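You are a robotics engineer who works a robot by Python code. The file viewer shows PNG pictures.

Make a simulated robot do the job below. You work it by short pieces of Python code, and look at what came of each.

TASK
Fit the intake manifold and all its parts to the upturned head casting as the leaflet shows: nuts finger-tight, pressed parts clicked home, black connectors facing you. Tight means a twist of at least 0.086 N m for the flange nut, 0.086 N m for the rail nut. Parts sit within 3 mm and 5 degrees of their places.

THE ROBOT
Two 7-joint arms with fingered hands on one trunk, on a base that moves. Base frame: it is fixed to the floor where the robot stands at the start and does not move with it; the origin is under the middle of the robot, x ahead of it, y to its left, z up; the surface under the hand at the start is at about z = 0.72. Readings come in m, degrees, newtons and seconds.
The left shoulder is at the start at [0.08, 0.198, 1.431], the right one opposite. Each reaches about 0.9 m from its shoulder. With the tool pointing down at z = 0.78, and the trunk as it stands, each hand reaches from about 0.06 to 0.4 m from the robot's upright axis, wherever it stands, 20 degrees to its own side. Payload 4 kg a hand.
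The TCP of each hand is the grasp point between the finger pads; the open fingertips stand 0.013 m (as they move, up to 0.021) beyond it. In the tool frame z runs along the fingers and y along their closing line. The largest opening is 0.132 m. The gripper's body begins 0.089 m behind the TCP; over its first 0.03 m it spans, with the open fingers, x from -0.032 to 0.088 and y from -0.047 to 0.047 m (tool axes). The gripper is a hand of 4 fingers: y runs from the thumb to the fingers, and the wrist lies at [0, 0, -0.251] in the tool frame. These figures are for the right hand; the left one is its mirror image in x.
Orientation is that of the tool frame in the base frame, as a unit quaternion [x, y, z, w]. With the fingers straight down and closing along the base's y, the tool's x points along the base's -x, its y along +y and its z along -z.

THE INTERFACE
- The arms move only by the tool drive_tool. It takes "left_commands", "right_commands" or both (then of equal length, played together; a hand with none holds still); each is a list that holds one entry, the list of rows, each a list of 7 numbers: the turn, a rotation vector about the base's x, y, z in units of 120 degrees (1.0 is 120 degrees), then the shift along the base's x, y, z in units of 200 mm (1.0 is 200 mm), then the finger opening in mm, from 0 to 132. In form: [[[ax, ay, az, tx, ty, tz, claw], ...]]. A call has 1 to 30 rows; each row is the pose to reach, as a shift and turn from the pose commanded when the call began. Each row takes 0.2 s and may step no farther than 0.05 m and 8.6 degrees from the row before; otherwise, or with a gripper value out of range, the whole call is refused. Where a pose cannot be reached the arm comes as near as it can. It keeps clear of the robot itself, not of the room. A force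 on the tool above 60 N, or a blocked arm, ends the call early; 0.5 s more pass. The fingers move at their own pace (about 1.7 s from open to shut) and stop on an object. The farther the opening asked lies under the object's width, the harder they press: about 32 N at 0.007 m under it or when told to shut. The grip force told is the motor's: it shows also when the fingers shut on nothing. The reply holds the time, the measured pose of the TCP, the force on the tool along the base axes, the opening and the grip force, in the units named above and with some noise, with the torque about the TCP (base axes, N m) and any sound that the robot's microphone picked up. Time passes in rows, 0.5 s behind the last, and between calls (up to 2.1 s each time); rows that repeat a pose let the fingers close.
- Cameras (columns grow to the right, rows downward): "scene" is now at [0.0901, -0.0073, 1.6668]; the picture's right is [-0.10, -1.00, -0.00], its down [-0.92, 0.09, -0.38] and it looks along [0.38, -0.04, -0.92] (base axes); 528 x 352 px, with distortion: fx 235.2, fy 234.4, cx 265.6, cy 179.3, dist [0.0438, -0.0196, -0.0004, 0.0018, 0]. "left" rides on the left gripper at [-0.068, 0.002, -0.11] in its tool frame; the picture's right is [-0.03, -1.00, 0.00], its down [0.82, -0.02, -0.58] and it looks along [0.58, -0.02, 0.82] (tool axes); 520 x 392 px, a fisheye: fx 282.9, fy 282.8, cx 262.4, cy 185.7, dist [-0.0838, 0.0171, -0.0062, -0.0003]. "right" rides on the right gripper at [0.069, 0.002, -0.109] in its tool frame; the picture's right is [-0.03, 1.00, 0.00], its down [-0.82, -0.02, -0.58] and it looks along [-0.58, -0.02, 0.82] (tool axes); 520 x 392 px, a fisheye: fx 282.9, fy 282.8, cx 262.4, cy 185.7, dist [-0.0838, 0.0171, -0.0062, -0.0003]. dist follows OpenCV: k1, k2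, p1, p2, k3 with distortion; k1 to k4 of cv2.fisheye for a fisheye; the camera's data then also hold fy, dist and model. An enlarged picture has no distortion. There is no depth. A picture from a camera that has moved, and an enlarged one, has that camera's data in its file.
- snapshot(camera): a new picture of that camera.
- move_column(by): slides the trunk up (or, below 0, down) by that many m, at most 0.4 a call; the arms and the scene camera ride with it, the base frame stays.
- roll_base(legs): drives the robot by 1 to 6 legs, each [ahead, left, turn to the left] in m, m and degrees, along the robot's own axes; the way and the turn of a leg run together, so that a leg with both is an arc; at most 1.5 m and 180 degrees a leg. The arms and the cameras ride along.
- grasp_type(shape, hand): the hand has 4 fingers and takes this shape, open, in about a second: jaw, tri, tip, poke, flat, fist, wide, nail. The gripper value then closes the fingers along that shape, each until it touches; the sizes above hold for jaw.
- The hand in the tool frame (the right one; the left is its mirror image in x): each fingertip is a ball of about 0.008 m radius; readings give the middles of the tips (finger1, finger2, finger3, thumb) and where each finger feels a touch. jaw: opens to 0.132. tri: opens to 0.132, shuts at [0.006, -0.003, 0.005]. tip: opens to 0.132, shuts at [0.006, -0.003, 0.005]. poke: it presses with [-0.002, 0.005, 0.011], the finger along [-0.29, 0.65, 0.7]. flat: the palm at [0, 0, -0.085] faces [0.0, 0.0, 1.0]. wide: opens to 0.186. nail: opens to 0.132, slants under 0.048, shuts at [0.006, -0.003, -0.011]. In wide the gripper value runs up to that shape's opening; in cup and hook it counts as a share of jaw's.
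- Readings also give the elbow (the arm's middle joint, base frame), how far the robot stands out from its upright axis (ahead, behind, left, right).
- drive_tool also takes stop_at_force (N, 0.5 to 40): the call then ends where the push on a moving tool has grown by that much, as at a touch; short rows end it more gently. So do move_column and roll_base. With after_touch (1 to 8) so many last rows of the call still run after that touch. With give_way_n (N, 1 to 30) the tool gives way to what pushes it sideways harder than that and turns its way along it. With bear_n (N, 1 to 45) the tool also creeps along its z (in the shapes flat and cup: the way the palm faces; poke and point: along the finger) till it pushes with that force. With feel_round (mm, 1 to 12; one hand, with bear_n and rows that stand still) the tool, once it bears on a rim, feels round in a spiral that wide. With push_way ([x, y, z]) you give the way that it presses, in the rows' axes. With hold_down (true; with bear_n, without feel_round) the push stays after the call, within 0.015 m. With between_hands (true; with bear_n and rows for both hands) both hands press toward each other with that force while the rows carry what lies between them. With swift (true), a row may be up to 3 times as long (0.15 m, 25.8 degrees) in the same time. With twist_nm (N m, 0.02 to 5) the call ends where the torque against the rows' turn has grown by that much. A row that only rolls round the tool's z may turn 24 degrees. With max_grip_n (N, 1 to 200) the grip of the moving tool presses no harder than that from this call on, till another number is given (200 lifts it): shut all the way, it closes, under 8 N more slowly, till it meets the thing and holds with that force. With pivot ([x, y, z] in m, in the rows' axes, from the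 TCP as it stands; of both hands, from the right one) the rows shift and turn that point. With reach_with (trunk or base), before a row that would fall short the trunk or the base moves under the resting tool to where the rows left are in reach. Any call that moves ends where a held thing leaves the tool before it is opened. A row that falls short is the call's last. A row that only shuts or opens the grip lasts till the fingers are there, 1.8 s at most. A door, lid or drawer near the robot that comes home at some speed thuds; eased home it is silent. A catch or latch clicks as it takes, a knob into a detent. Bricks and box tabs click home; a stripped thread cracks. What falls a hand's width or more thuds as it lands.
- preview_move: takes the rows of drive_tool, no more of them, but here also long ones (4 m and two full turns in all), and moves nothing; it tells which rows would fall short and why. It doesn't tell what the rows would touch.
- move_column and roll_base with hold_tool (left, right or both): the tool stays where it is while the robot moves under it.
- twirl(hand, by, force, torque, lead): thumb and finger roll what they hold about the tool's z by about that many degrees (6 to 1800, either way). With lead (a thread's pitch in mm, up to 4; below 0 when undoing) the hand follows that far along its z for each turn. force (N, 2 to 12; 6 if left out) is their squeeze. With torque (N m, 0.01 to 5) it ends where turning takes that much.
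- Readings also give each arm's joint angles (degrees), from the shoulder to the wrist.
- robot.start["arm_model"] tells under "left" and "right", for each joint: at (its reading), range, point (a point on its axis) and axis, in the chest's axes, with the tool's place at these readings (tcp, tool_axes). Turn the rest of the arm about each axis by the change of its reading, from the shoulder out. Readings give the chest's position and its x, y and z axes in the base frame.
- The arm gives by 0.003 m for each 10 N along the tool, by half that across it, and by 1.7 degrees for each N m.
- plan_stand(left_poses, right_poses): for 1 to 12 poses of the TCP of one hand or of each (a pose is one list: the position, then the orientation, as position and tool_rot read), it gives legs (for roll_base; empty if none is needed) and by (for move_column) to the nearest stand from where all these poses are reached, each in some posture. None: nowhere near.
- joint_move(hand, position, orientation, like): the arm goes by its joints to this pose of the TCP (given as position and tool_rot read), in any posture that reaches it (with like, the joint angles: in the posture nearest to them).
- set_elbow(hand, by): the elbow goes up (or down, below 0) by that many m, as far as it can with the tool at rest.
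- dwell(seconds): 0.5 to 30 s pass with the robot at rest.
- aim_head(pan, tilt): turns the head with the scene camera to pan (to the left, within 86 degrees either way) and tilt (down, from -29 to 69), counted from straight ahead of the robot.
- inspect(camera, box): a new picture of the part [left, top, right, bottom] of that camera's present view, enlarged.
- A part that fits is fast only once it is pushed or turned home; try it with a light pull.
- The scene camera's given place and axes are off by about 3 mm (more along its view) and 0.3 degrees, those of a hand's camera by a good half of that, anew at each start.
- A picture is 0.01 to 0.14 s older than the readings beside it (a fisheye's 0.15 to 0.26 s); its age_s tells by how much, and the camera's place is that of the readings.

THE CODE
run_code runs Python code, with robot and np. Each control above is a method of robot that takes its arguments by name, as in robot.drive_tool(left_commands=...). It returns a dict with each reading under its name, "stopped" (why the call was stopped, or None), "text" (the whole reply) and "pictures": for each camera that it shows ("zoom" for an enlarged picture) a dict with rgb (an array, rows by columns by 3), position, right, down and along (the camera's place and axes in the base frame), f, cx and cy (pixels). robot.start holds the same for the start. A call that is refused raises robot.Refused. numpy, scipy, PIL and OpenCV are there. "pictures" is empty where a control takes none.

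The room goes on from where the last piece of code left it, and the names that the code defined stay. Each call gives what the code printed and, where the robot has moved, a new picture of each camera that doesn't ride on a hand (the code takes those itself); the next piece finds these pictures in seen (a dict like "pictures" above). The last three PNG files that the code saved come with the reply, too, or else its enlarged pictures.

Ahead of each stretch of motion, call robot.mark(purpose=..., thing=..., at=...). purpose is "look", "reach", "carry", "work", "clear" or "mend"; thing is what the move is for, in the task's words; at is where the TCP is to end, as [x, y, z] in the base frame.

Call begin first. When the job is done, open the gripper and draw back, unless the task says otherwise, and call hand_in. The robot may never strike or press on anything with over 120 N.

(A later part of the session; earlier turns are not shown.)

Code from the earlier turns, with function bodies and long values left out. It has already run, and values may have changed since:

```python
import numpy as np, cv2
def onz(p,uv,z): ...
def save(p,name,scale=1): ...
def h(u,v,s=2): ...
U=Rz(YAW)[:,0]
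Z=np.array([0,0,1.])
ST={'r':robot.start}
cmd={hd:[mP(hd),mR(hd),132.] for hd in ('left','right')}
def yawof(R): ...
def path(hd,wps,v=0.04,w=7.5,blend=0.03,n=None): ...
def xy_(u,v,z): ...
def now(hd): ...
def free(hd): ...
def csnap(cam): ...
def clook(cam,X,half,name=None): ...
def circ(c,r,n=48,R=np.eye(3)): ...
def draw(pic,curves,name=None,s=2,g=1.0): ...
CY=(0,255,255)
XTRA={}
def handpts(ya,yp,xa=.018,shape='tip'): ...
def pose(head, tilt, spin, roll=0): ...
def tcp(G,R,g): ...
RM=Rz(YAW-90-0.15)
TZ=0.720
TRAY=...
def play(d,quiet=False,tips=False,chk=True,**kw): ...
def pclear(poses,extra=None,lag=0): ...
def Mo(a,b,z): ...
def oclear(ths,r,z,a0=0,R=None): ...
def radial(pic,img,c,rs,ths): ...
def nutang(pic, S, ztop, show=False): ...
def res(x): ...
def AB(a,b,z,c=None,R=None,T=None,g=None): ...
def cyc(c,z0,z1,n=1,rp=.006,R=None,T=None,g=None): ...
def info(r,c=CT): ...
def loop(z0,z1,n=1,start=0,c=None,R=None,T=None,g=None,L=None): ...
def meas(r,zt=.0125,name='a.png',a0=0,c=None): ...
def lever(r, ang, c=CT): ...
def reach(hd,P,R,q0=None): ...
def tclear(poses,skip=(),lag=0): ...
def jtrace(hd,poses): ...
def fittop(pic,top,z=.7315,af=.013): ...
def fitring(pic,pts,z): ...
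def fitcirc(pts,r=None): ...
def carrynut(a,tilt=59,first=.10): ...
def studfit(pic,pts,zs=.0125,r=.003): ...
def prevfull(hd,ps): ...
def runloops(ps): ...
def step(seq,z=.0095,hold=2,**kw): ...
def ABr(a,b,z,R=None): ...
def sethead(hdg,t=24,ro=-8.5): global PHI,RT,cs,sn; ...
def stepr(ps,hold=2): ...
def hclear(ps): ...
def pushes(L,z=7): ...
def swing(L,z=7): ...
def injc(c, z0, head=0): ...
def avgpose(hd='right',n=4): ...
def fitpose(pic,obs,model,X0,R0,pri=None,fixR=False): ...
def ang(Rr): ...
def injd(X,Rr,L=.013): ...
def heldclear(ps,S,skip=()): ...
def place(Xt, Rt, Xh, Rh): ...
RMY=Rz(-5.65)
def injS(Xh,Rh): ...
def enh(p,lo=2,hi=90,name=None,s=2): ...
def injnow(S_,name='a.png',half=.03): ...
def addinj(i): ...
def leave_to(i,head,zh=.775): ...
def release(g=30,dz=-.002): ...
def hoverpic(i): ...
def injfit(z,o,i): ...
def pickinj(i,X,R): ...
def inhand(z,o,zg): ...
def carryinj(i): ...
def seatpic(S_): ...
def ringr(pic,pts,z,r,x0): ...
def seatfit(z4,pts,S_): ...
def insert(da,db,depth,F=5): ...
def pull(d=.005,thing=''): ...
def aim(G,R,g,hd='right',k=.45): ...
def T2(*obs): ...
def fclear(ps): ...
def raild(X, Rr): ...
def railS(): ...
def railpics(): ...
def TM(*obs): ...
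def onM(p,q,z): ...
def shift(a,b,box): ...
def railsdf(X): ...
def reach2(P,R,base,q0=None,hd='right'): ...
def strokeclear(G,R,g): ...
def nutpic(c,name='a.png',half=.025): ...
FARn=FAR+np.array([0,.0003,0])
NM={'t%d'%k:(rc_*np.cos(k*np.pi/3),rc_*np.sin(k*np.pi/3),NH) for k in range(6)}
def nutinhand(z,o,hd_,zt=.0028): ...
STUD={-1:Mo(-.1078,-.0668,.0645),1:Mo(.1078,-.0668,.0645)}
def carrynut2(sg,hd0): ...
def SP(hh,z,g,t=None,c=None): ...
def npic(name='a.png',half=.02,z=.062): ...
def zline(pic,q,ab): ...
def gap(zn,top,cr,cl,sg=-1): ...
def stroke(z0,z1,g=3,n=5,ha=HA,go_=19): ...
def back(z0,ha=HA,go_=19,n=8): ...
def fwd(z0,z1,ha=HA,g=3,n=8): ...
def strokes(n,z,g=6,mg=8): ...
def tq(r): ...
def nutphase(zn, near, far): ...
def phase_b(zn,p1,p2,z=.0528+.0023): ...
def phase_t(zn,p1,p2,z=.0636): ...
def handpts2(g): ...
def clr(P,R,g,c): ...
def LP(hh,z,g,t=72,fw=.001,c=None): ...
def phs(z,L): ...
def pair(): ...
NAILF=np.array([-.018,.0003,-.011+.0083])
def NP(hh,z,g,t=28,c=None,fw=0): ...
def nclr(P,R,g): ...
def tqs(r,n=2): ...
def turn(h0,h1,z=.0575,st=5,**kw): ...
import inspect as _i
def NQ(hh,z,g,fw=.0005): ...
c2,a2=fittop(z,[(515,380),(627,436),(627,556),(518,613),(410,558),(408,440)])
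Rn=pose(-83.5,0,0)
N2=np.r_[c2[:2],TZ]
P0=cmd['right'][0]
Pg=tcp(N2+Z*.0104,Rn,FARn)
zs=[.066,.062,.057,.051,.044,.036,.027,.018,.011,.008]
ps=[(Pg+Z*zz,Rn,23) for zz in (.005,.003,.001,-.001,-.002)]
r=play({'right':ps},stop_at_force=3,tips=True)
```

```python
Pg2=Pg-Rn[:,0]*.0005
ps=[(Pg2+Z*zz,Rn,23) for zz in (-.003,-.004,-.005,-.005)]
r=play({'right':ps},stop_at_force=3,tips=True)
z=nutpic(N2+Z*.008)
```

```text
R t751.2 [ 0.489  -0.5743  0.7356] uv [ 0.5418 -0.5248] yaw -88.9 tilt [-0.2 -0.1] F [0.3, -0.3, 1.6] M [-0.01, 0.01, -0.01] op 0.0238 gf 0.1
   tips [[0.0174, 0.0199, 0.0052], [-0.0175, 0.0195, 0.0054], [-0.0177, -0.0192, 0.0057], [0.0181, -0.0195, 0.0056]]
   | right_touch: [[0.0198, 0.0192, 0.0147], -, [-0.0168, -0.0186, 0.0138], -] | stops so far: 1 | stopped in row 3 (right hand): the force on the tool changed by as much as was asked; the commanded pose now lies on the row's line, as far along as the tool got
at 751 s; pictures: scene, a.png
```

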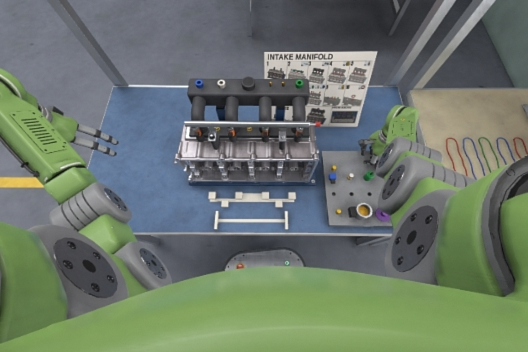

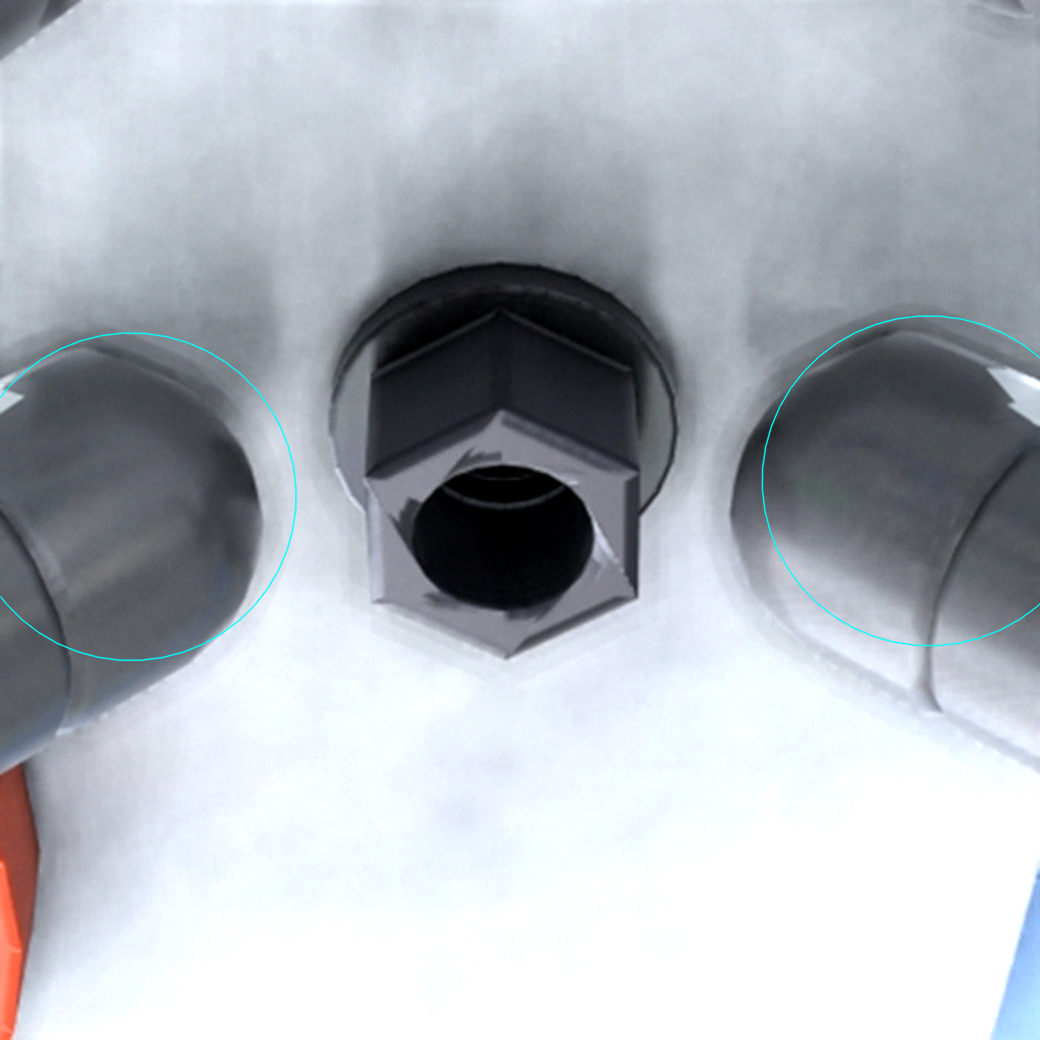

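```python
P,R_,_=cmd['right']; Pq=P-Rn[:,0]*.0010-Z*.0015
r=play({'right':[(Pq,Rn,23),(Pq,Rn,15),(Pq-Z*.0005,Rn,8),(Pq-Z*.0005,Rn,0),(Pq-Z*.0005,Rn,0)]},tips=True,max_grip_n=10)
robot.mark(purpose='carry',thing='second rail nut',at=(STUD[1]).tolist())
r=play({'right':[(Pq+Z*x,Rn,0) for x in (.002,.006,.012,.02,.028,.028)]},tips=True)
z=nutpic(now('right')[0]+now('right')[1]@FARn-Z*.003)
```

```text
R t762.1 [ 0.4897 -0.5744  0.7336] uv [ 0.5425 -0.5248] yaw -88.8 tilt [-0.3 -0.2] F [0.6, 0.2, 0.7] M [0.0, -0.01, -0.01] op 0.0149 gf 10.0
   tips [[0.018, 0.0035, 0.0011], [-0.0181, 0.0115, 0.0031], [-0.0181, -0.0119, 0.0026], [0.0179, -0.0091, 0.0016]]
   | right_mean force: [-0.34, -0.18, 1.34] | right_touch: [-, [-0.0187, 0.0069, 0.0037], [-0.0179, -0.0059, 0.0026], -] | stops so far: 1
R t764.4 [ 0.49   -0.5754  0.7599] uv [ 0.5429 -0.5258] yaw -88.9 tilt [-0.2 -0.1] F [0.2, 0.2, -0.3] M [0.04, -0.01, 0.0] op 0.0149 gf 10.0
   tips [[0.018, 0.0035, 0.0011], [-0.0181, 0.0115, 0.0031], [-0.0181, -0.0119, 0.0026], [0.0179, -0.0091, 0.0016]]
   | right_touch: [-, [-0.0186, 0.0069, 0.0035], [-0.0177, -0.0062, 0.0031], -] | stops so far: 1
at 765 s; pictures: scene, a.png
```

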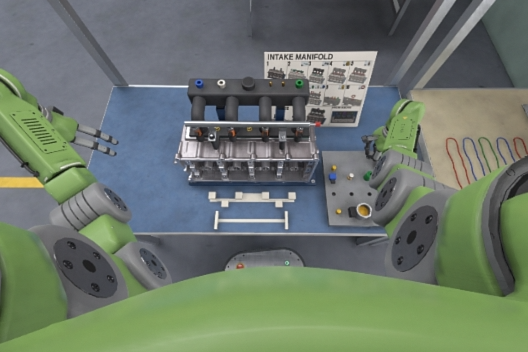

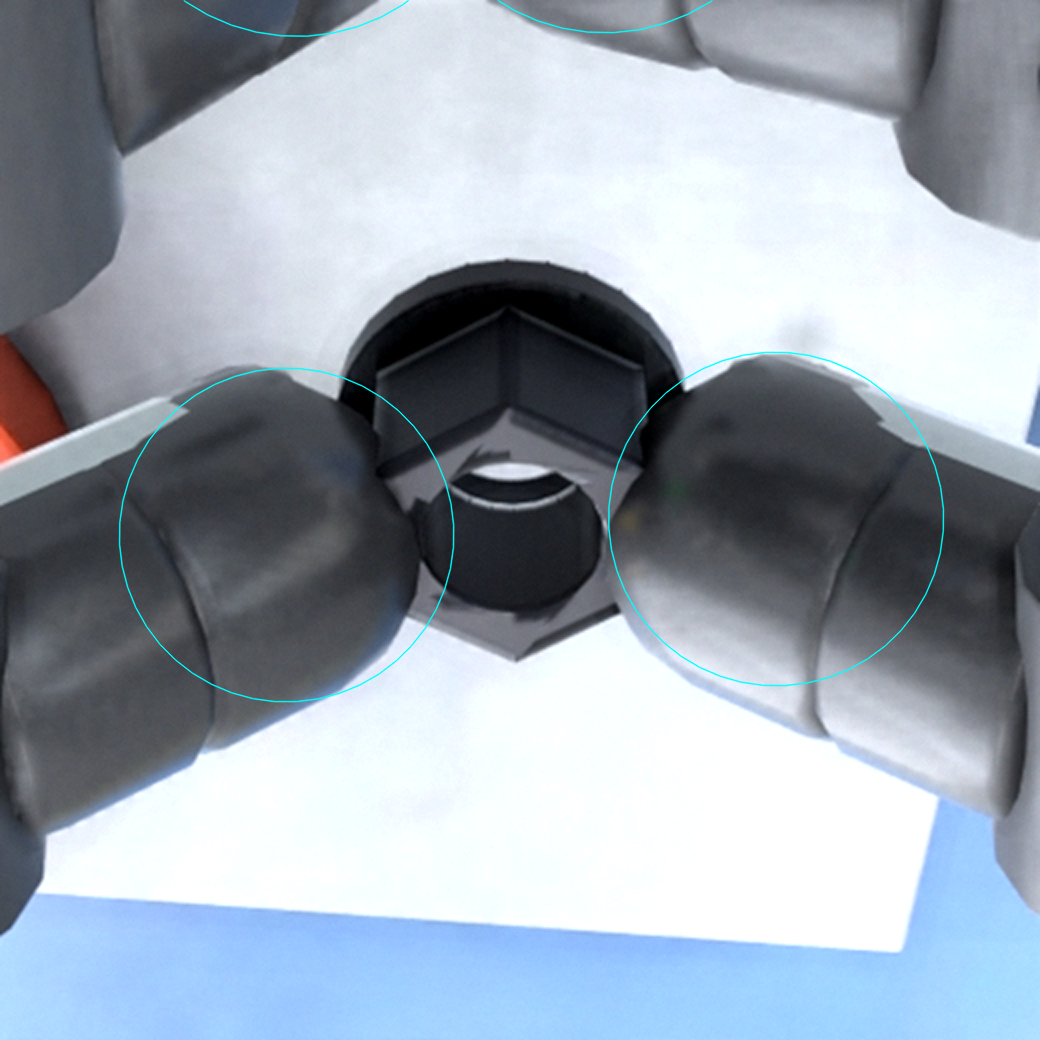

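```python
o={'t0':(516,660),'t3':(510,407),'t2':(643,468),'t4':(380,473),'b3':(510,307),'b2':(641,368),'b4':(377,374)}
Xh,Rh=nutinhand(z,o,-83.5); print(Xh,Rh)
TRAY.pop('bnut2',None)
free('right'); cmd['right'][2]=0
ps,Pt,Rt=carrynut2(1,-83.5); print(prevfull('right',ps)); print(np.round(jtrace('right',ps)[::3]))
```

```text
[ 503.6    6.2 -198. ] axis [-0.   0.7] [-0. -4.  0. -1.  6.  0. -6.  1. -2.  2. -0.  2.  2.  1.] top in tool [-0.0186 -0.0005  0.0029]
[-0.0186 -0.0005  0.0136] [[-1.     -0.006  -0.0029]
 [-0.006   0.9999  0.0082]
 [ 0.0028  0.0082 -1.    ]]
17 ((17.8, (16, 'rail', 12)), (14.1, 16, 'rail'), np.float64(68.9))
every row is in reach
right fingertips at the last pose, as now bent (base frame): [[0.42, -0.182, 1.043], [0.456, -0.178, 1.041], [0.454, -0.202, 1.041], [0.419, -0.195, 1.042]]
[[ 33.  35.  -2.  47. 151.  96. 116.   0.]
 [ 33.  12.  14.  78. 141. 120.  90.   0.]
 [ 31.  -7.  28.  97. 138. 133.  66.   0.]
 [ 16. -20.  40. 108. 128. 142.  57.   0.]
 [ -2. -28.  61.  99. 112. 155.  45.   0.]
 [-16. -25.  87.  59. 106. 163.  37.   0.]]
at 768 s; pictures: scene
```

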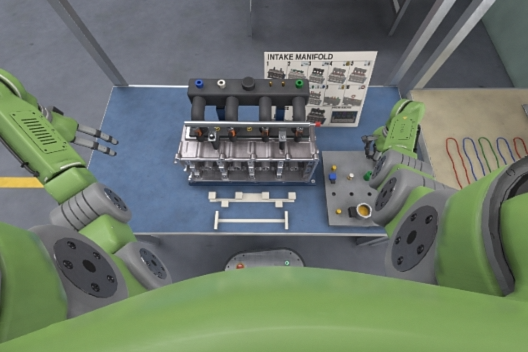

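```python
robot.mark(purpose='carry',thing='second rail nut',at=(Pt-Z*.026).tolist())
r=play({'right':ps+[ps[-1]]*2},tips=True); print(r['right_joint angles'],r['chest position'])
print(cmd['right'][0]-now('right')[0])
z=clook('right',STUD[1]+Z*.008,.03); e=enh(z,.5,97)
draw(e,[(circ(STUD[1],.004),CY)],'a.png')
```

```text
R t772.6 [ 0.4356 -0.1873  1.0444] uv [ 0.4516 -0.1446] yaw -5.6 tilt [0.2 0.8] F [0.4, -1.0, -0.2] M [-0.02, -0.01, 0.0] op 0.0148 gf 10.4
   tips [[0.018, 0.0035, 0.0011], [-0.0181, 0.0115, 0.0031], [-0.0181, -0.0119, 0.0026], [0.0179, -0.0091, 0.0016]]
   | right_mean force: [0.03, -0.18, -0.19] | right_touch: [-, [-0.0185, 0.0071, 0.0029], [-0.0186, -0.0058, 0.0026], -] | stops so far: 1
[-15.1, -23.2, 86.4, 55.5, 105.6, 165.0, 35.7] [-0.0155, -0.0927, 1.3784]
[ 0.0017 -0.0033 -0.002 ]
at 773 s; pictures: scene, a.png
```

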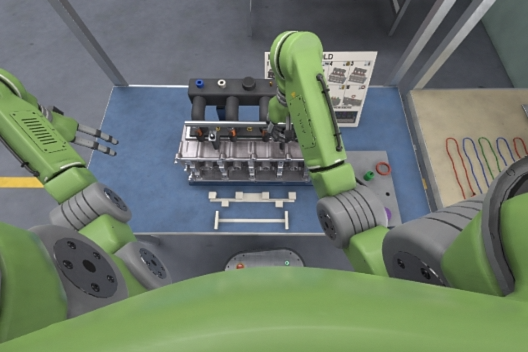

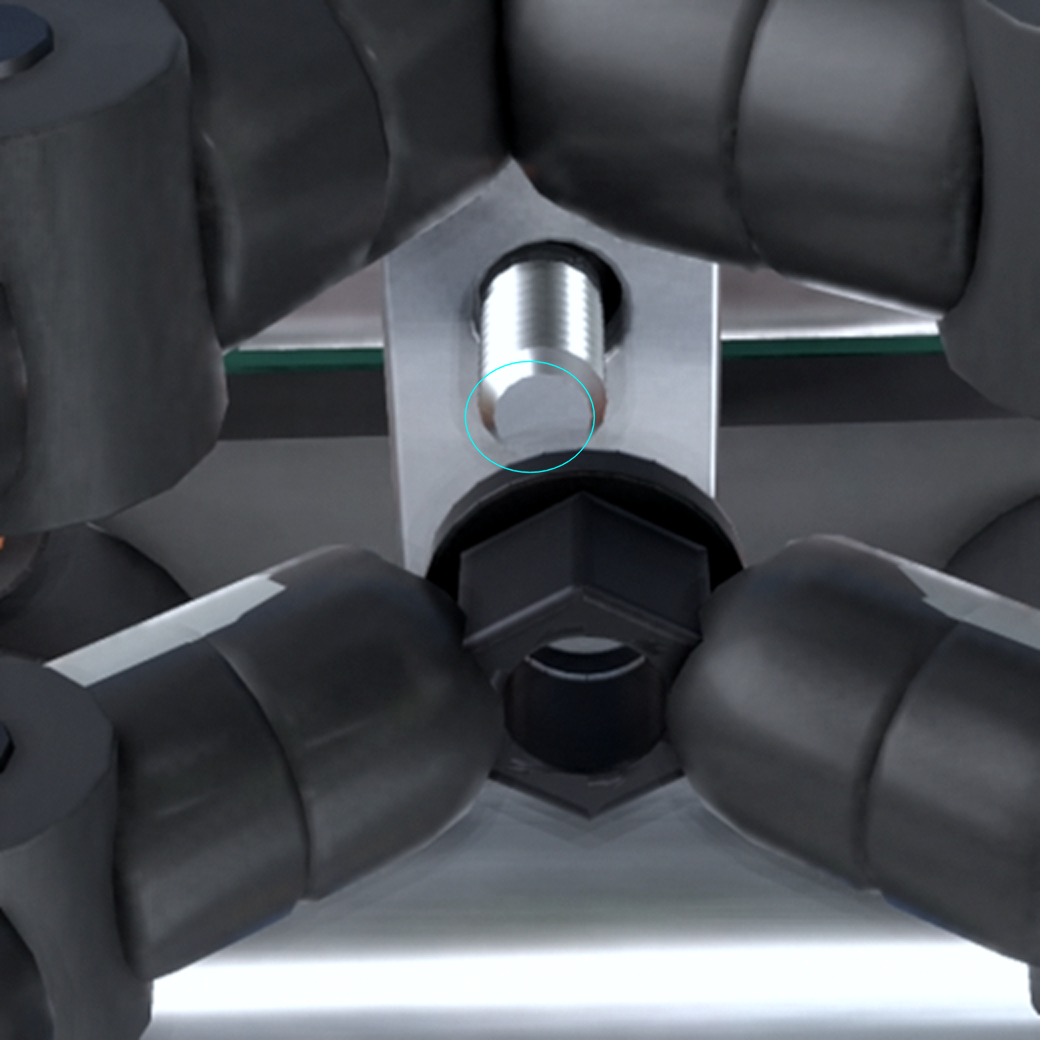

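```python
St=onz(z,h(544,413),STUD[1][2]); print((St-Mo(0,0,0))@RM*1e3,(STUD[1]-Mo(0,0,0))@RM*1e3)
o={'t0':(590,817),'t3':(582,588),'t2':(702,640),'t4':(464,645),'b3':(582,492),'b2':(705,547),'b4':(461,553)}
Xh2,Rh2=nutinhand(z,o,0); print(Xh2-Xh)
Xh=(Xh+Xh2)/2
Pt,Rt=place(St+Z*.004,RMY,Xh,Rh)
P0,R0,_=cmd['right']; d=P0-now('right')[0]
print(Pt-now('right')[0]); print(np.round(jtrace('right',[(Pt+Z*.015,Rt,0),(Pt,Rt,0),(Pt-Z*.01,Rt,0)])))
```

```text
[106.8838 -67.0688  64.5   ] [107.8 -66.8  64.5]
[104.6 -68.9  86. ] axis [0.9 0.9] [-1. -4. -1. -3.  8.  2. -7.  2. -1.  1. -1.  1.  1.  1.] top in tool [-0.0188 -0.0006  0.0034]
[-0.      0.      0.0005]
[ 0.0016 -0.0023 -0.0178]
[[-15. -23.  86.  55. 107. 163.  37.   0.]
 [-15. -22.  81.  58. 109. 161.  39.   0.]
 [-15. -21.  78.  60. 111. 159.  40.   0.]]
at 775 s; pictures: none, as the robot has not moved
```

```python
ps=[(P0+(Pt+Z*.001-P0)*x,Rt,0) for x in (.4,.75,1,1,1)]
r=play({'right':ps},tips=True); print(r['right_joint angles']); print(cmd['right'][0]-now('right')[0])
Pm,Rm=now('right'); print((Pm+Rm@Xh-St)@RM*1e3)
z=clook('right',St+Z*.002,.022); e=enh(z,.5,97)
draw(e,[(circ(St,.004),CY),(circ(np.r_[St[:2],Mo(0,0,.0528)[2]],.004),CY)],'a.png')
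```

```text
R t778.5 [ 0.4379 -0.1879  1.0297] uv [ 0.4539 -0.145 ] yaw -5.6 tilt [0.1 0.8] F [-0.6, -0.1, 0.4] M [0.01, 0.0, 0.02] op 0.0148 gf 10.0
   tips [[0.018, 0.0035, 0.0011], [-0.0181, 0.0115, 0.0031], [-0.0181, -0.0119, 0.0026], [0.0179, -0.0091, 0.0016]]
   | right_mean force: [-0.03, 0.23, 0.22] | right_touch: [-, [-0.0178, 0.0072, 0.003], [-0.0181, -0.0065, 0.0037], -] | stops so far: 1
[-15.2, -23.2, 83.2, 57.1, 111.2, 158.9, 41.5]
[-0.0007 -0.0018 -0.0021]
[-1.7265  0.4987  7.0899]
at 779 s; pictures: scene, a.png
```

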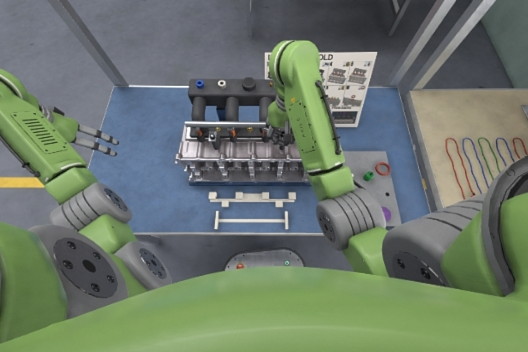

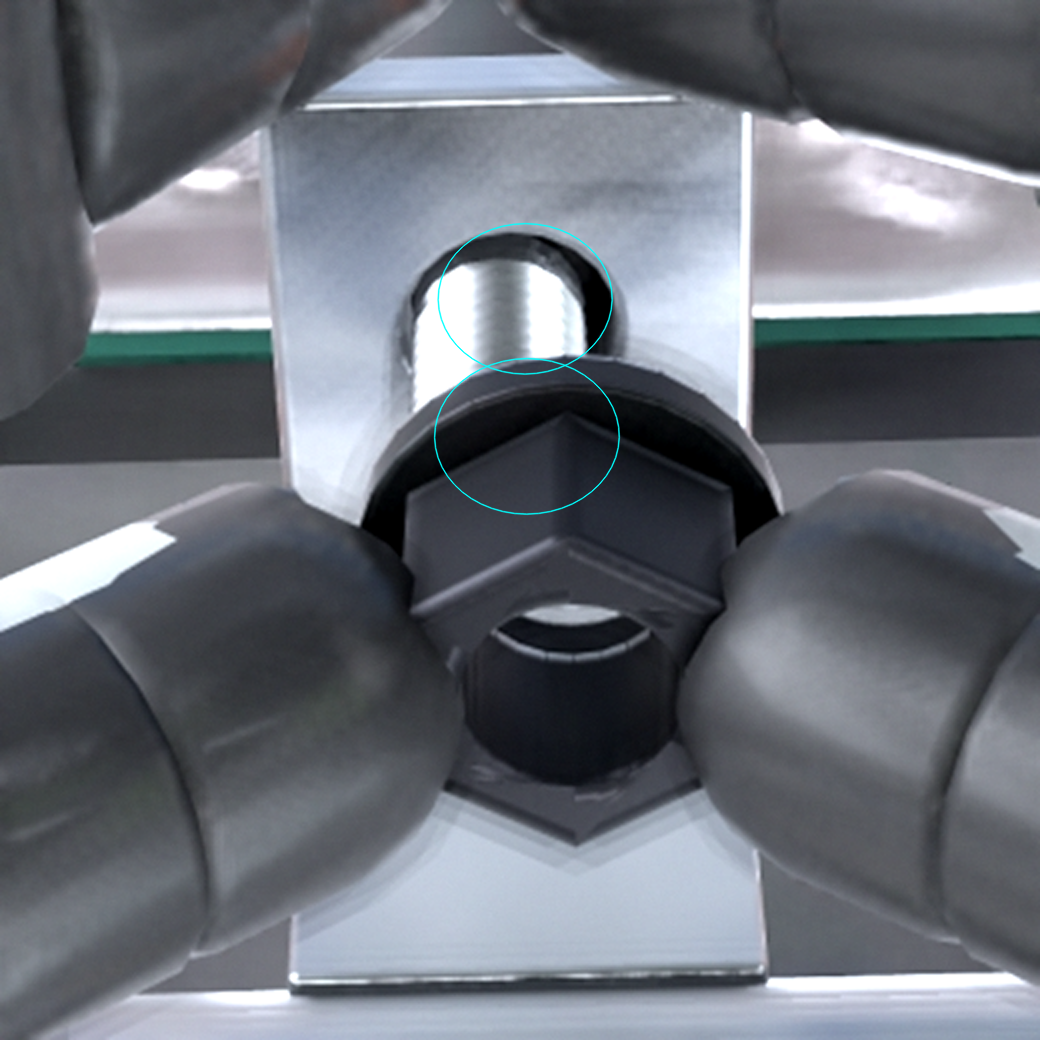

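```python
o={'t0':(578,845),'t3':(568,536),'t2':(725,606),'t4':(412,612),'b3':(567,412),'b2':(730,490),'b4':(408,494)}
Xh3,Rh3=nutinhand(z,o,0)
zt=Mo(0,0,.0528)[2]
c,r_,e=fitring(z,[(412,305),(440,258),(480,236),(515,232),(555,241),(590,266),(609,300),(611,335)],zt); print((xy_(*c)-Mo(0,0,0))@RM*1e3,r_,e)
print(onM(z,(414,340),.056),onM(z,(585,340),.056),onM(z,(275,108),.0528),onM(z,(750,112),.0528),onM(z,(290,975),.076),onM(z,(765,968),.076))
print(onM(z,(500,261),.0528),onM(z,(500,261),.0493))
```

```text
[105.1 -66.3  71.3] axis [ 1.  -0.5] [ -2.  -7.  -1.  -5.  11.   2. -10.   3.   0.   3.  -1.   0.   2.   3.] top in tool [-0.0188 -0.0005  0.0034]
[107.5419 -65.9679  52.8   ] 0.0046470249202203665 1.832396894327435e-05
[111.9 -67.   56. ] [104.2 -66.7  56. ] [117.7 -77.2  52.8] [ 96.6 -76.4  52.8] [118.  -46.7  76. ] [ 97.1 -46.4  76. ]
[108.  -69.1  52.8] [108.  -67.1  49.3]
at 781 s; pictures: none, as the robot has not moved
```

```python
P,R_,_=cmd['right']; P1=P+RM@np.array([.003,.0003,0])-Z*.0035
r=play({'right':[((P+P1)/2,R_,0),(P1,R_,0),(P1,R_,0),(P1,R_,0)]},quiet=True)
St=Mo(.108,-.066,.0645)
z=clook('right',St+Z*.002,.022); e=enh(z,.5,97)
draw(e,[(circ(St,.004),CY),(circ(np.r_[St[:2],Mo(0,0,.0528)[2]],.004),CY)],'a.png')
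```

```text
at 784 s; pictures: scene, a.png
```

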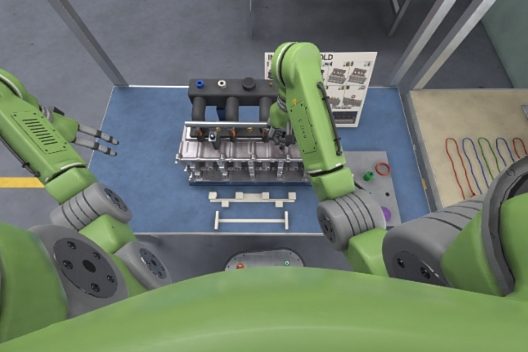

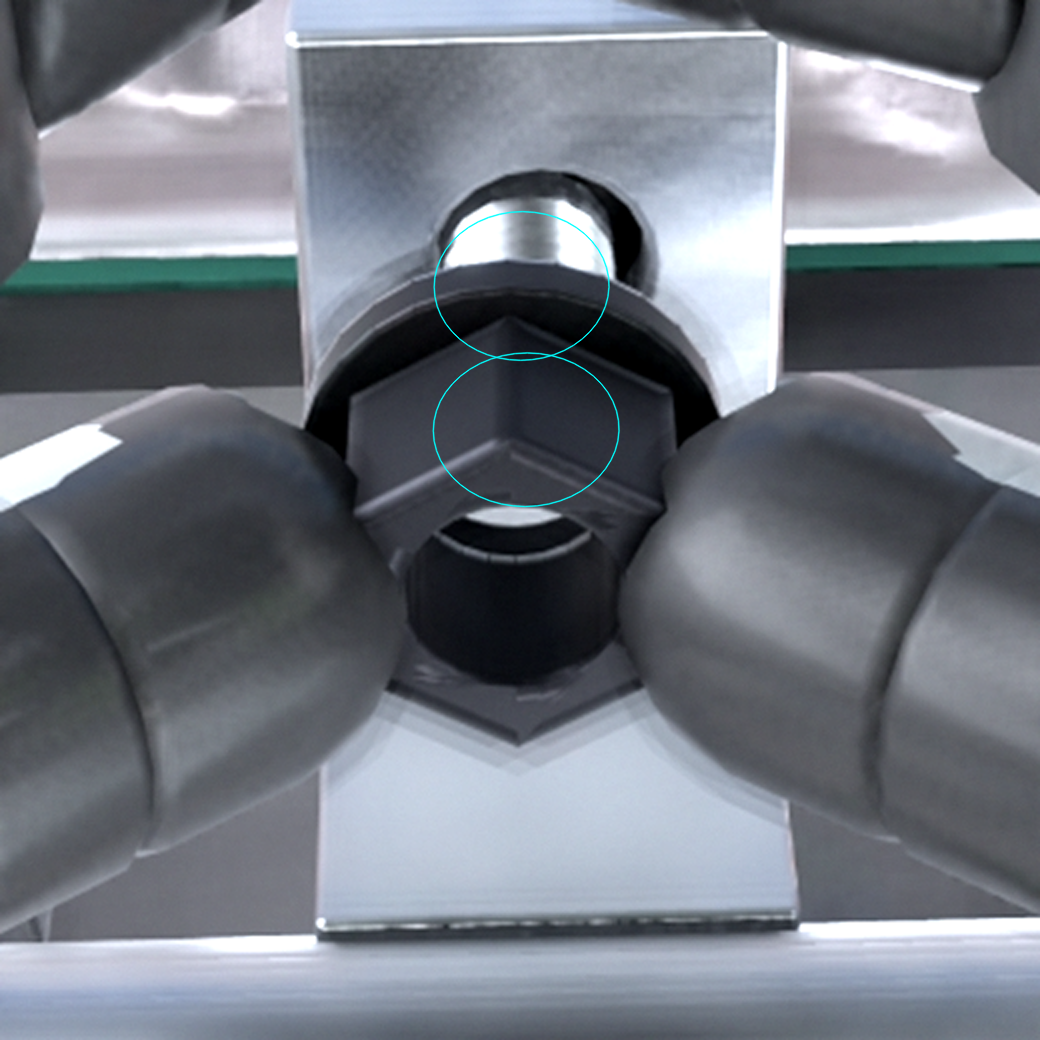

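```python
o={'t0':(519,746),'t3':(509,437),'t2':(666,508),'t4':(355,515),'b3':(508,316),'b2':(671,393),'b4':(351,397)}
Xh3,Rh3=nutinhand(z,o,0)
c,r_,e=fitring(z,[(445,235),(470,195),(505,175),(545,170),(585,181),(620,205),(640,240),(638,268)],zt); print((xy_(*c)-Mo(0,0,0))@RM*1e3,r_,e)
print(onM(z,(442,262),.055),onM(z,(615,270),.055),onM(z,(298,47),.0528),onM(z,(780,43),.0528),onM(z,(318,922),.076),onM(z,(797,912),.076))
```

```text
[108.5 -67.3  67.2] axis [ 0.9 -0.8] [ -1.  -7.  -1.  -3.  11.   2. -10.   2.   1.   3.  -2.   0.   2.   3.] top in tool [-0.0187 -0.0004  0.0031]
[107.1002 -67.5956  52.8   ] 0.004513240218766064 4.334290202388357e-05
[111.5 -68.8  55. ] [103.8 -68.1  55. ] [117.5 -78.6  52.8] [ 96.4 -78.2  52.8] [117.6 -48.4  76. ] [ 96.8 -48.2  76. ]
at 786 s; pictures: none, as the robot has not moved
```

```python
P,R_,_=cmd['right']; P1=P+RM@np.array([-.0006,-.0001,0])
r=play({'right':[(P1-Z*d,R_,0) for d in (.001,.003,.005,.007,.009,.0105,.0105)]},stop_at_force=3,tips=True)
Pm,Rm=now('right'); print((Pm+Rm@Xh-Mo(0,0,0))@RM*1e3)
z=clook('right',St,.022); e=enh(z,.5,97,'a.png')
```

```text
R t790.5 [ 0.4372 -0.1908  1.0187] uv [ 0.4534 -0.148 ] yaw -5.6 tilt [0.2 0.8] F [-0.4, 0.0, 1.0] M [-0.03, -0.03, -0.03] op 0.0097 gf 10.1
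   tips [[0.0182, 0.0019, 0.0008], [-0.0181, 0.0087, 0.0028], [-0.0179, -0.0082, 0.003], [0.0184, -0.0058, 0.0017]]
   | right_touch: [-, [-0.0186, 0.0071, 0.0096], [-0.0189, -0.0061, 0.0089], -] | stops so far: 1 | stopped in row 7 (right hand): the force on the tool changed by as much as was asked; the commanded pose now lies on the row's line, as far along as the tool got
[108.0958 -66.9563  60.6515]
at 791 s; pictures: scene, a.png
```

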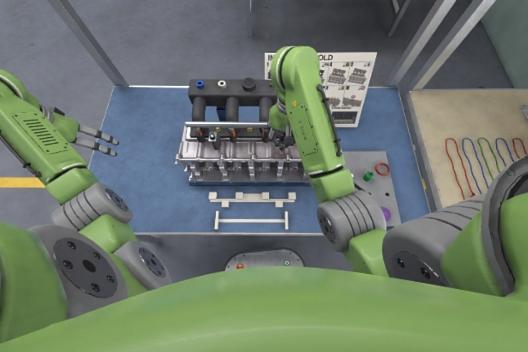

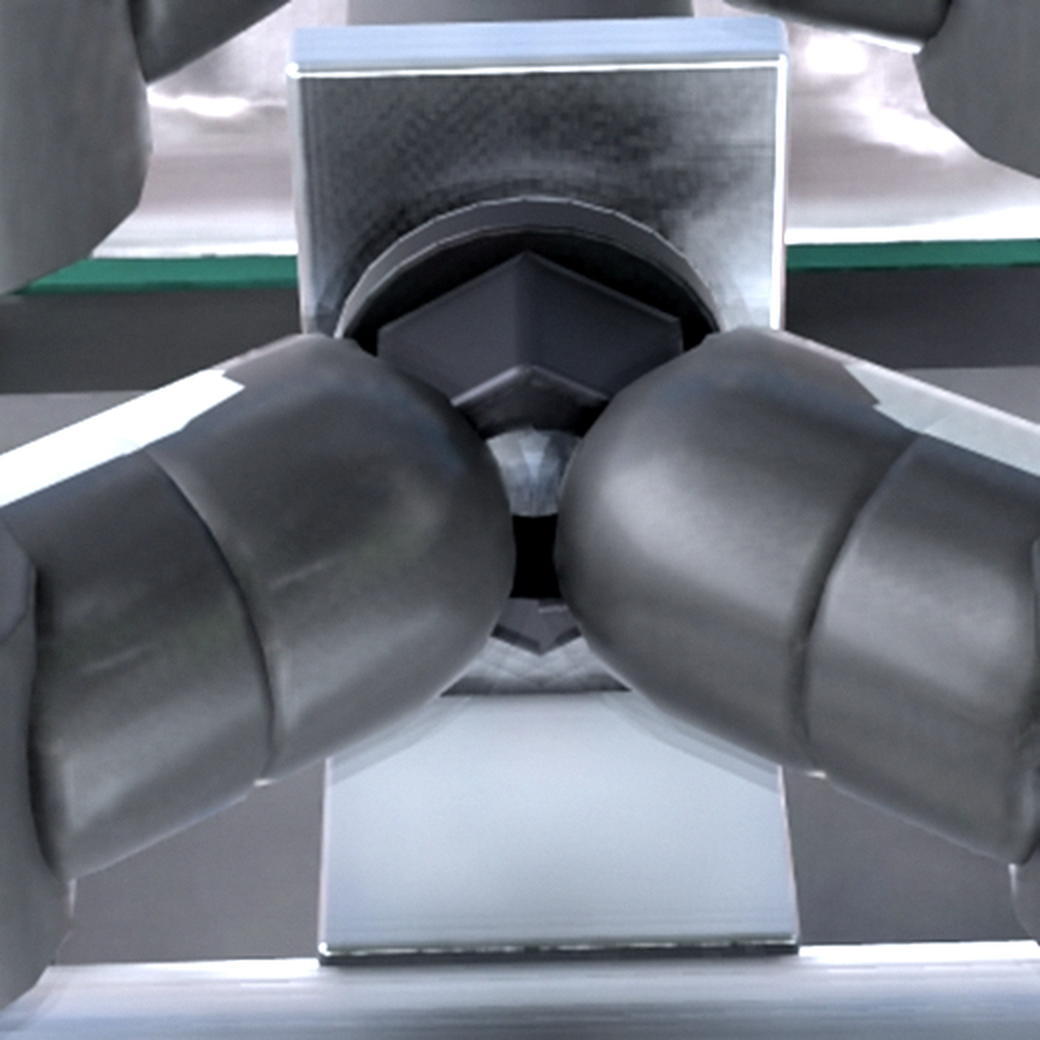

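```python
print(onM(z,(297,73),.0528),onM(z,(778,67),.0528))
Pm,Rm=now('right')
X,Rr,e=fitpose(z,{'t0':(542,655),'t3':(527,366),'b3':(527,251),'b2':(682,322),'b4':(380,327)},NM,Mo(.1078,-.067,.058),RMY,pri=lambda X,Rr:[(((X-Mo(0,0,0))@RM)[1]+.067)/.0003]); print((X-Mo(0,0,0))@RM*1e3,np.degrees(Rr[:,2]@RM)[:2],e.ravel(),yawof(Rr@np.diag([-1,1,-1])))
CS=Mo(.1078,-.0668,0); DY=.0005
for zz in (.0635,.058):
    print(zz,[(hh,nclr(*NQ(hh,zz,19))) for hh in (-30,-27,27,30)])
P0,R0,_=cmd['right']
Pc=NP(0,.092,22,t=30,fw=-.02)
ps=[(P0,R0,20),(P0+Z*.006,R0,20)]
sv=list(cmd['right']); cmd['right']=[ps[-1][0],R0,20]; ps+=path('right',[(P0+Z*.016-U*.004,pose(0,8,0),20),Pc],v=.03); cmd['right']=sv
print(len(ps),pclear(ps[1:],XTRA),pclear([(Pc[0],Pc[1],132)],XTRA),fclear([(Pc[0],Pc[1],132)]))
print(np.round(jtrace('right',ps+[NQ(10,.07,19),NQ(27,.0635,19),NQ(0,.0635,19),NQ(-27,.0635,19)])))
```

```text
[117.9 -78.5  52.8] [ 96.8 -78.1  52.8]
[107.8544 -67.1258  59.4874] [1.2244 0.6581] [-2. -3. -0. -1.  1.  1.  0. -1.  0.  3.] -4.772052851335072
0.0635 [(-30, [('tube', -0.7), ('leg', 8.3)]), (-27, [('tube', 1.3), ('leg', 9.3)]), (27, [('tube', 1.3), ('leg', 9.6)]), (30, [('tube', -0.7), ('leg', 8.7)])]
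0.058 [(-30, [('tube', 0.1), ('tab', 4.5)]), (-27, [('tube', 2.1), ('tab', 4.5)]), (27, [('tube', 2.1), ('tab', 4.7)]), (30, [('tube', 0.1), ('tab', 4.7)])]
8 (9.5, (0, 'post', 0)) (30.3, (0, 'rail', 12)) [np.float64(69.3)]
[[-14. -24.  82.  57. 116. 154.  45.   0.]
 [-14. -24.  84.  56. 115. 155.  44.   0.]
 [-15. -27.  84.  61. 116. 151.  47.   0.]
 [-17. -32.  80.  73. 118. 145.  53.   0.]
 [-20. -36.  75.  83. 121. 137.  60.   0.]
 [-22. -40.  70.  92. 125. 127.  69.   0.]
 [-24. -44.  69.  96. 127. 118.  76.   0.]
 [-25. -45.  67.  98. 128. 114.  79.   0.]
 [-19. -44.  63.  97. 141. 102.  71.   0.]
 [ -9. -42.  59.  99. 155. 102.  47.   0.]
 [-24. -34.  51. 103. 129. 110.  80.   0.]
 [-33. -26.  52.  91. 105. 127. 100.   0.]]
at 793 s; pictures: none, as the robot has not moved
```

```python
for t in (32,36,40,44,48):
    TN=t
    print(t,[[ (hh,nclr(*NQ(hh,zz,19))[0]) for hh in (27,35,57)] for zz in (.0645,.058)], min(fclear([NQ(0,.058,19)])))
TN=32
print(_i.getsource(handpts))
```

```text
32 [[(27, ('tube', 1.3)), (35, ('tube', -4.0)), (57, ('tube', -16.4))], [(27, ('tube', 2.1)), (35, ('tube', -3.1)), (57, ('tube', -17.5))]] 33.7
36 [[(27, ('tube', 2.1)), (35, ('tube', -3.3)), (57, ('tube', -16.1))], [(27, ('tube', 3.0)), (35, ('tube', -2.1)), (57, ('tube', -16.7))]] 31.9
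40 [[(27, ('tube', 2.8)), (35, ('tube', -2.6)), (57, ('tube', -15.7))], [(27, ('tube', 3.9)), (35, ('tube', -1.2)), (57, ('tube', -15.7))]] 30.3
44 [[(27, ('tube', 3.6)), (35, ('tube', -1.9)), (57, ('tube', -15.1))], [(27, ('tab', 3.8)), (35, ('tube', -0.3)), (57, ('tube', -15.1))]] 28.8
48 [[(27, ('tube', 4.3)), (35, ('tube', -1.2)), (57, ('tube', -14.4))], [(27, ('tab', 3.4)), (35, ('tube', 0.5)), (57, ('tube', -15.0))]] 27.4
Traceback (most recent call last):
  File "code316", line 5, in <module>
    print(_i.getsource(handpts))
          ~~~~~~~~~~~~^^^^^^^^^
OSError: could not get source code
at 793 s; pictures: none, as the robot has not moved
```

```python
robot.mark(purpose='clear',thing='second rail nut',at=Pc[0].tolist())
r=play({'right':ps+[ps[-1]]},quiet=True)
free('right')
r=robot.grasp_type(shape='nail',hand='right'); ST['r']=r; cmd['right'][2]=132
z=clook('right',CS+Z*.064,.025); enh(z,.5,97,'a.png')
```

```text
at 797 s; pictures: scene, a.png
```

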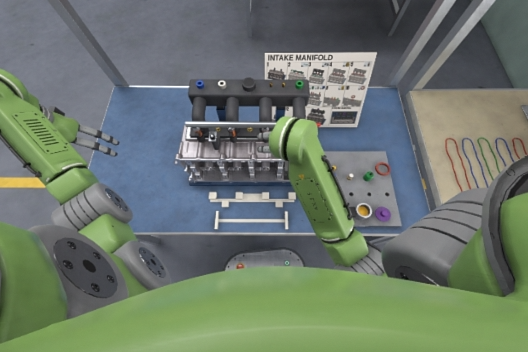

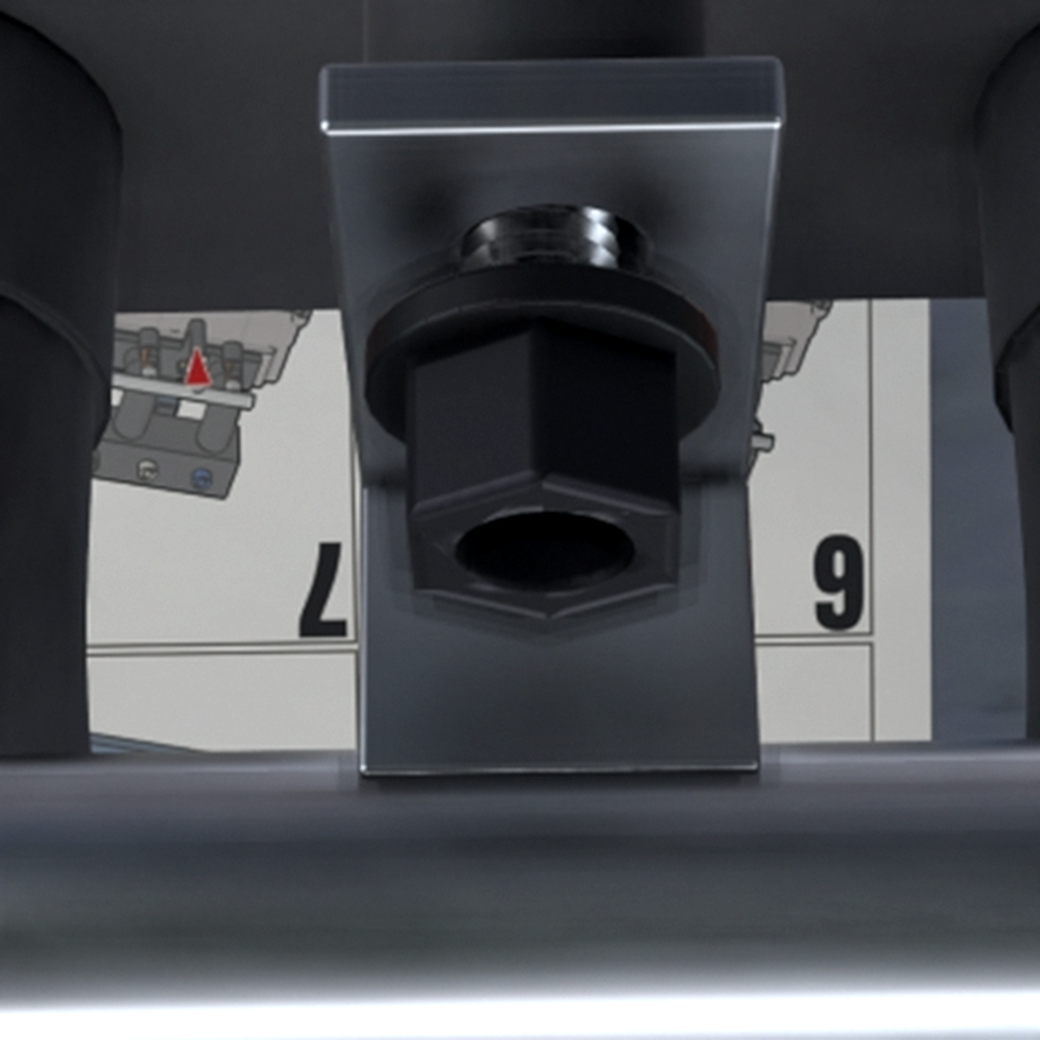

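```python
gap(z,(546,550),(324,129),(779,124),1)
print(onM(z,(324,129),.0528),onM(z,(779,124),.0528))
X,Rr,e=fitpose(z,{'t0':(549,616),'t3':(543,481),'b3':(540,320),'t2':(676,508),'t4':(412,514),'t1':(676,586),'t5':(416,590)},NM,Mo(.1078,-.067,.058),RMY,pri=lambda X,Rr:[(((X-Mo(0,0,0))@RM)[1]+.067)/.0003]); print((X-Mo(0,0,0))@RM*1e3,np.degrees(Rr[:,2]@RM)[:2],e.ravel(),yawof(Rr@np.diag([-1,1,-1])))
TN=34
ps=path('right',[NP(0,.080,60,t=32,fw=-.012),NP(0,.070,24,t=34,fw=-.003),NQ(0,.064,20)],v=.005,w=5,blend=.005)
print(len(ps),pclear(ps,XTRA,lag=3),[int(p[2]) for p in ps])
```

```text
[-0.7   0.   68.28] [-0.65  0.05 50.97] [-0.51 -0.04 51.23] gap 6.48
[117.2 -80.6  52.8] [ 95.8 -80.3  52.8]
[107.1396 -66.9512  57.75  ] [-0.0026 -0.8165] [-1.  2. -1. -4.  0.  2.  4.  3. -4.  3.  1. -4.  0. -3.] -5.253148094211358
9 (-0.4, (8, 'rail', 0)) [119, 96, 74, 55, 43, 31, 22, 20, 20]
at 797 s; pictures: none, as the robot has not moved
```

```python
CS=Mo(.1073,-.0668,0)
ps=[NP(0,zz,g,t=t,fw=fw) for zz,g,t,fw in [(.090,100,30.5,-.019),(.087,70,31,-.017),(.084,48,31.5,-.015),(.081,36,32,-.012),(.078,28,33,-.009),(.075,24,34,-.006),(.071,22,34,-.003),(.067,21,34,-.001)]]+[NQ(0,.0635,20)]*3
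print([nclr(*p)[0] for p in ps])
robot.mark(purpose='reach',thing='second rail nut',at=ps[-1][0].tolist())
r=play({'right':ps},tips=True); Pm,Rm=now('right'); print((Pm+Rm@NAILF-CS)@RM*1e3)
zn=npic(z=.065)
```

```text
[('tube', 29.1), ('tube', 26.8), ('tab', 23.8), ('tab', 30.5), ('tab', 25.9), ('tab', 22.2), ('tab', 18.1), ('tab', 14.1), ('tab', 10.5), ('tab', 10.5), ('tab', 10.5)]
R t799.2 [ 0.4435 -0.1921  0.9964] uv [ 0.4599 -0.1487] yaw -5.6 tilt [31.6 -3.2] F [0.0, -0.3, -0.5] M [0.02, -0.01, 0.0] op 0.0191 gf 0.1
   tips [[0.0183, 0.0159, -0.0109], [-0.018, 0.0168, -0.0113], [-0.0179, -0.017, -0.0109], [0.0178, -0.0184, -0.0115]]
   | right_mean force: [0.0, -0.16, -0.09] | stops so far: 1
[ 0.7958  1.153  64.3167]
at 799 s; pictures: scene, a.png
```

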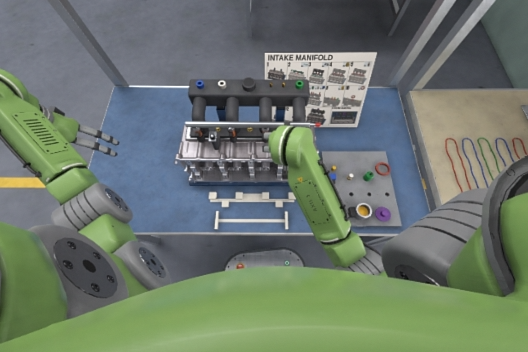

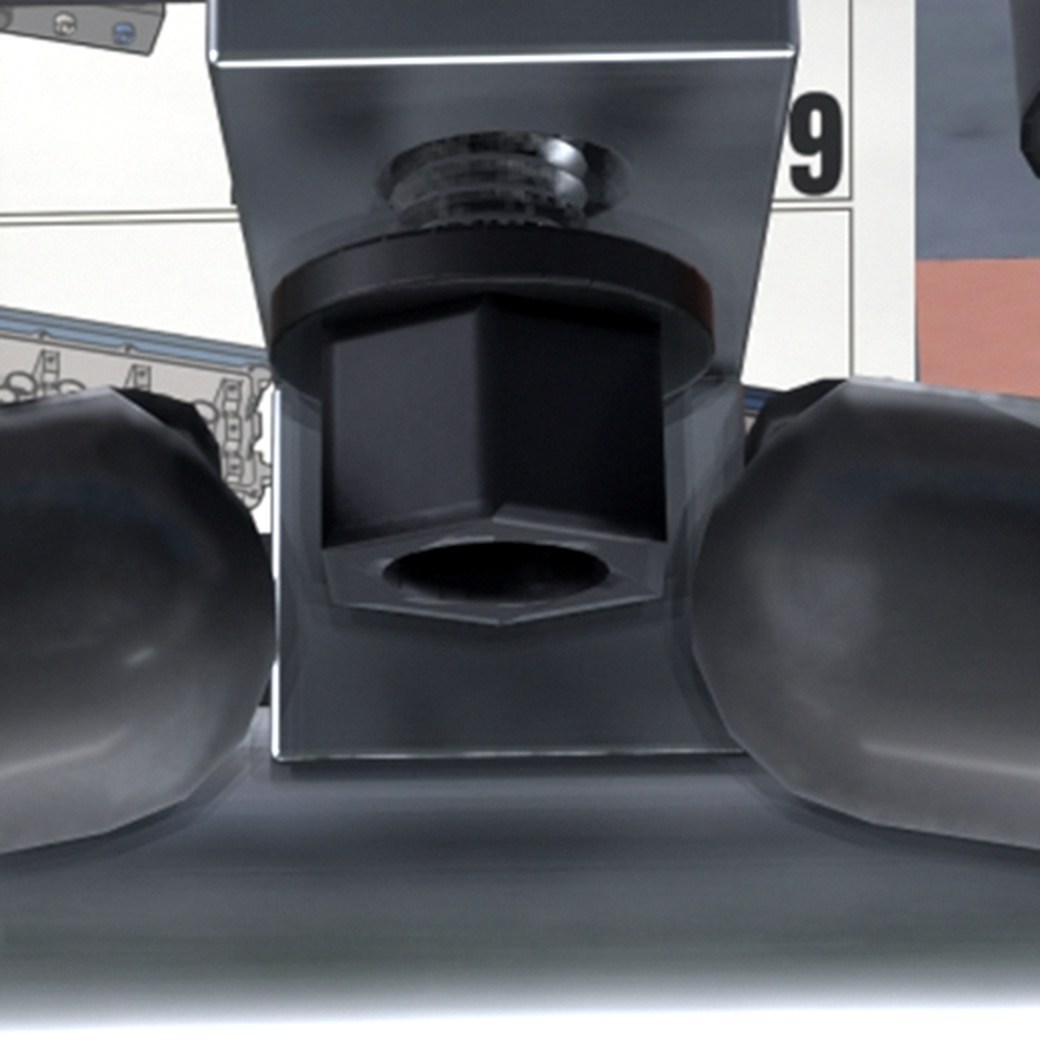

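```python
DY=.0008; HN=26.
def nback(z0,go_=18,n=7): return [NQ(-HN+.3,z0,go_)]+[NQ(-HN+2*HN*x,z0,go_) for x in np.linspace(0,1,n+1)[1:]]
def nfwd(z0,z1,g=3,n=7): return [NQ(HN-.2,z0,13),NQ(HN-.5,z0,g)]+[NQ(HN-.5-(2*HN-.5)*x,z0+(z1-z0)*x,g) for x in np.linspace(0,1,n+1)[1:]]
def nstrokes(n,z,g=3,mg=10,dz=.00021,tmax=.07):
    for k in range(n):
        r=play({'right':nback(z)+nfwd(z,z-dz,g=g)},quiet=True,chk=False,max_grip_n=mg); z-=dz
        Pm,Rm=now('right'); F=np.array(r['right_force']); T=tq(r)
        print(k,'z %.4f'%z,np.round((Pm+Rm@NAILF-CS)@RM*1e3,1),'F',F,'Tz %.3f'%T,'gf',r['right_gripper_force'],'op',r['right_opening'],r['stopped'] or '',[l for l in r['text'].split('\n') if 'heard' in l])
        if r['stopped'] or np.linalg.norm(F)>9 or T>tmax: break
    return r,z
robot.mark(purpose='work',thing='second rail nut',at=NQ(0,.058,0)[0].tolist())
r=play({'right':[NQ(-.2,.064,12),NQ(-.5,.064,3)]+[NQ(-HN*x,.064,3) for x in (.1,.4,.7,1)]},tips=True,max_grip_n=10)
zn0=npic('b.png',z=.065)
r,zz=nstrokes(2,.064)
zn=npic(z=.065)
```

```text
R t801.0 [ 0.4458 -0.1864  0.9966] uv [ 0.4616 -0.1428] yaw -31.5 tilt [ 27.6 -16.8] F [-0.1, 1.1, 1.6] M [-0.03, -0.02, 0.06] op 0.0065 gf 10.2
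   tips [[0.0183, 0.0056, -0.0154], [-0.0179, 0.0118, -0.0107], [-0.0178, -0.0118, -0.0121], [0.0181, -0.0078, -0.0135]]
   | right_touch: [-, [-0.0191, 0.0071, -0.0059], [-0.0156, -0.006, -0.0061], -] | stops so far: 1
0 z 0.0638 [ 1.   1.1 65.5] F [-3.1  0.   1.7] Tz 0.038 gf 10.0 op 0.0057  []
1 z 0.0636 [ 0.6  1.6 65.4] F [-0.8  2.1  2.1] Tz 0.014 gf 9.8 op 0.0057  []
at 809 s; pictures: scene, b.png, a.png
```

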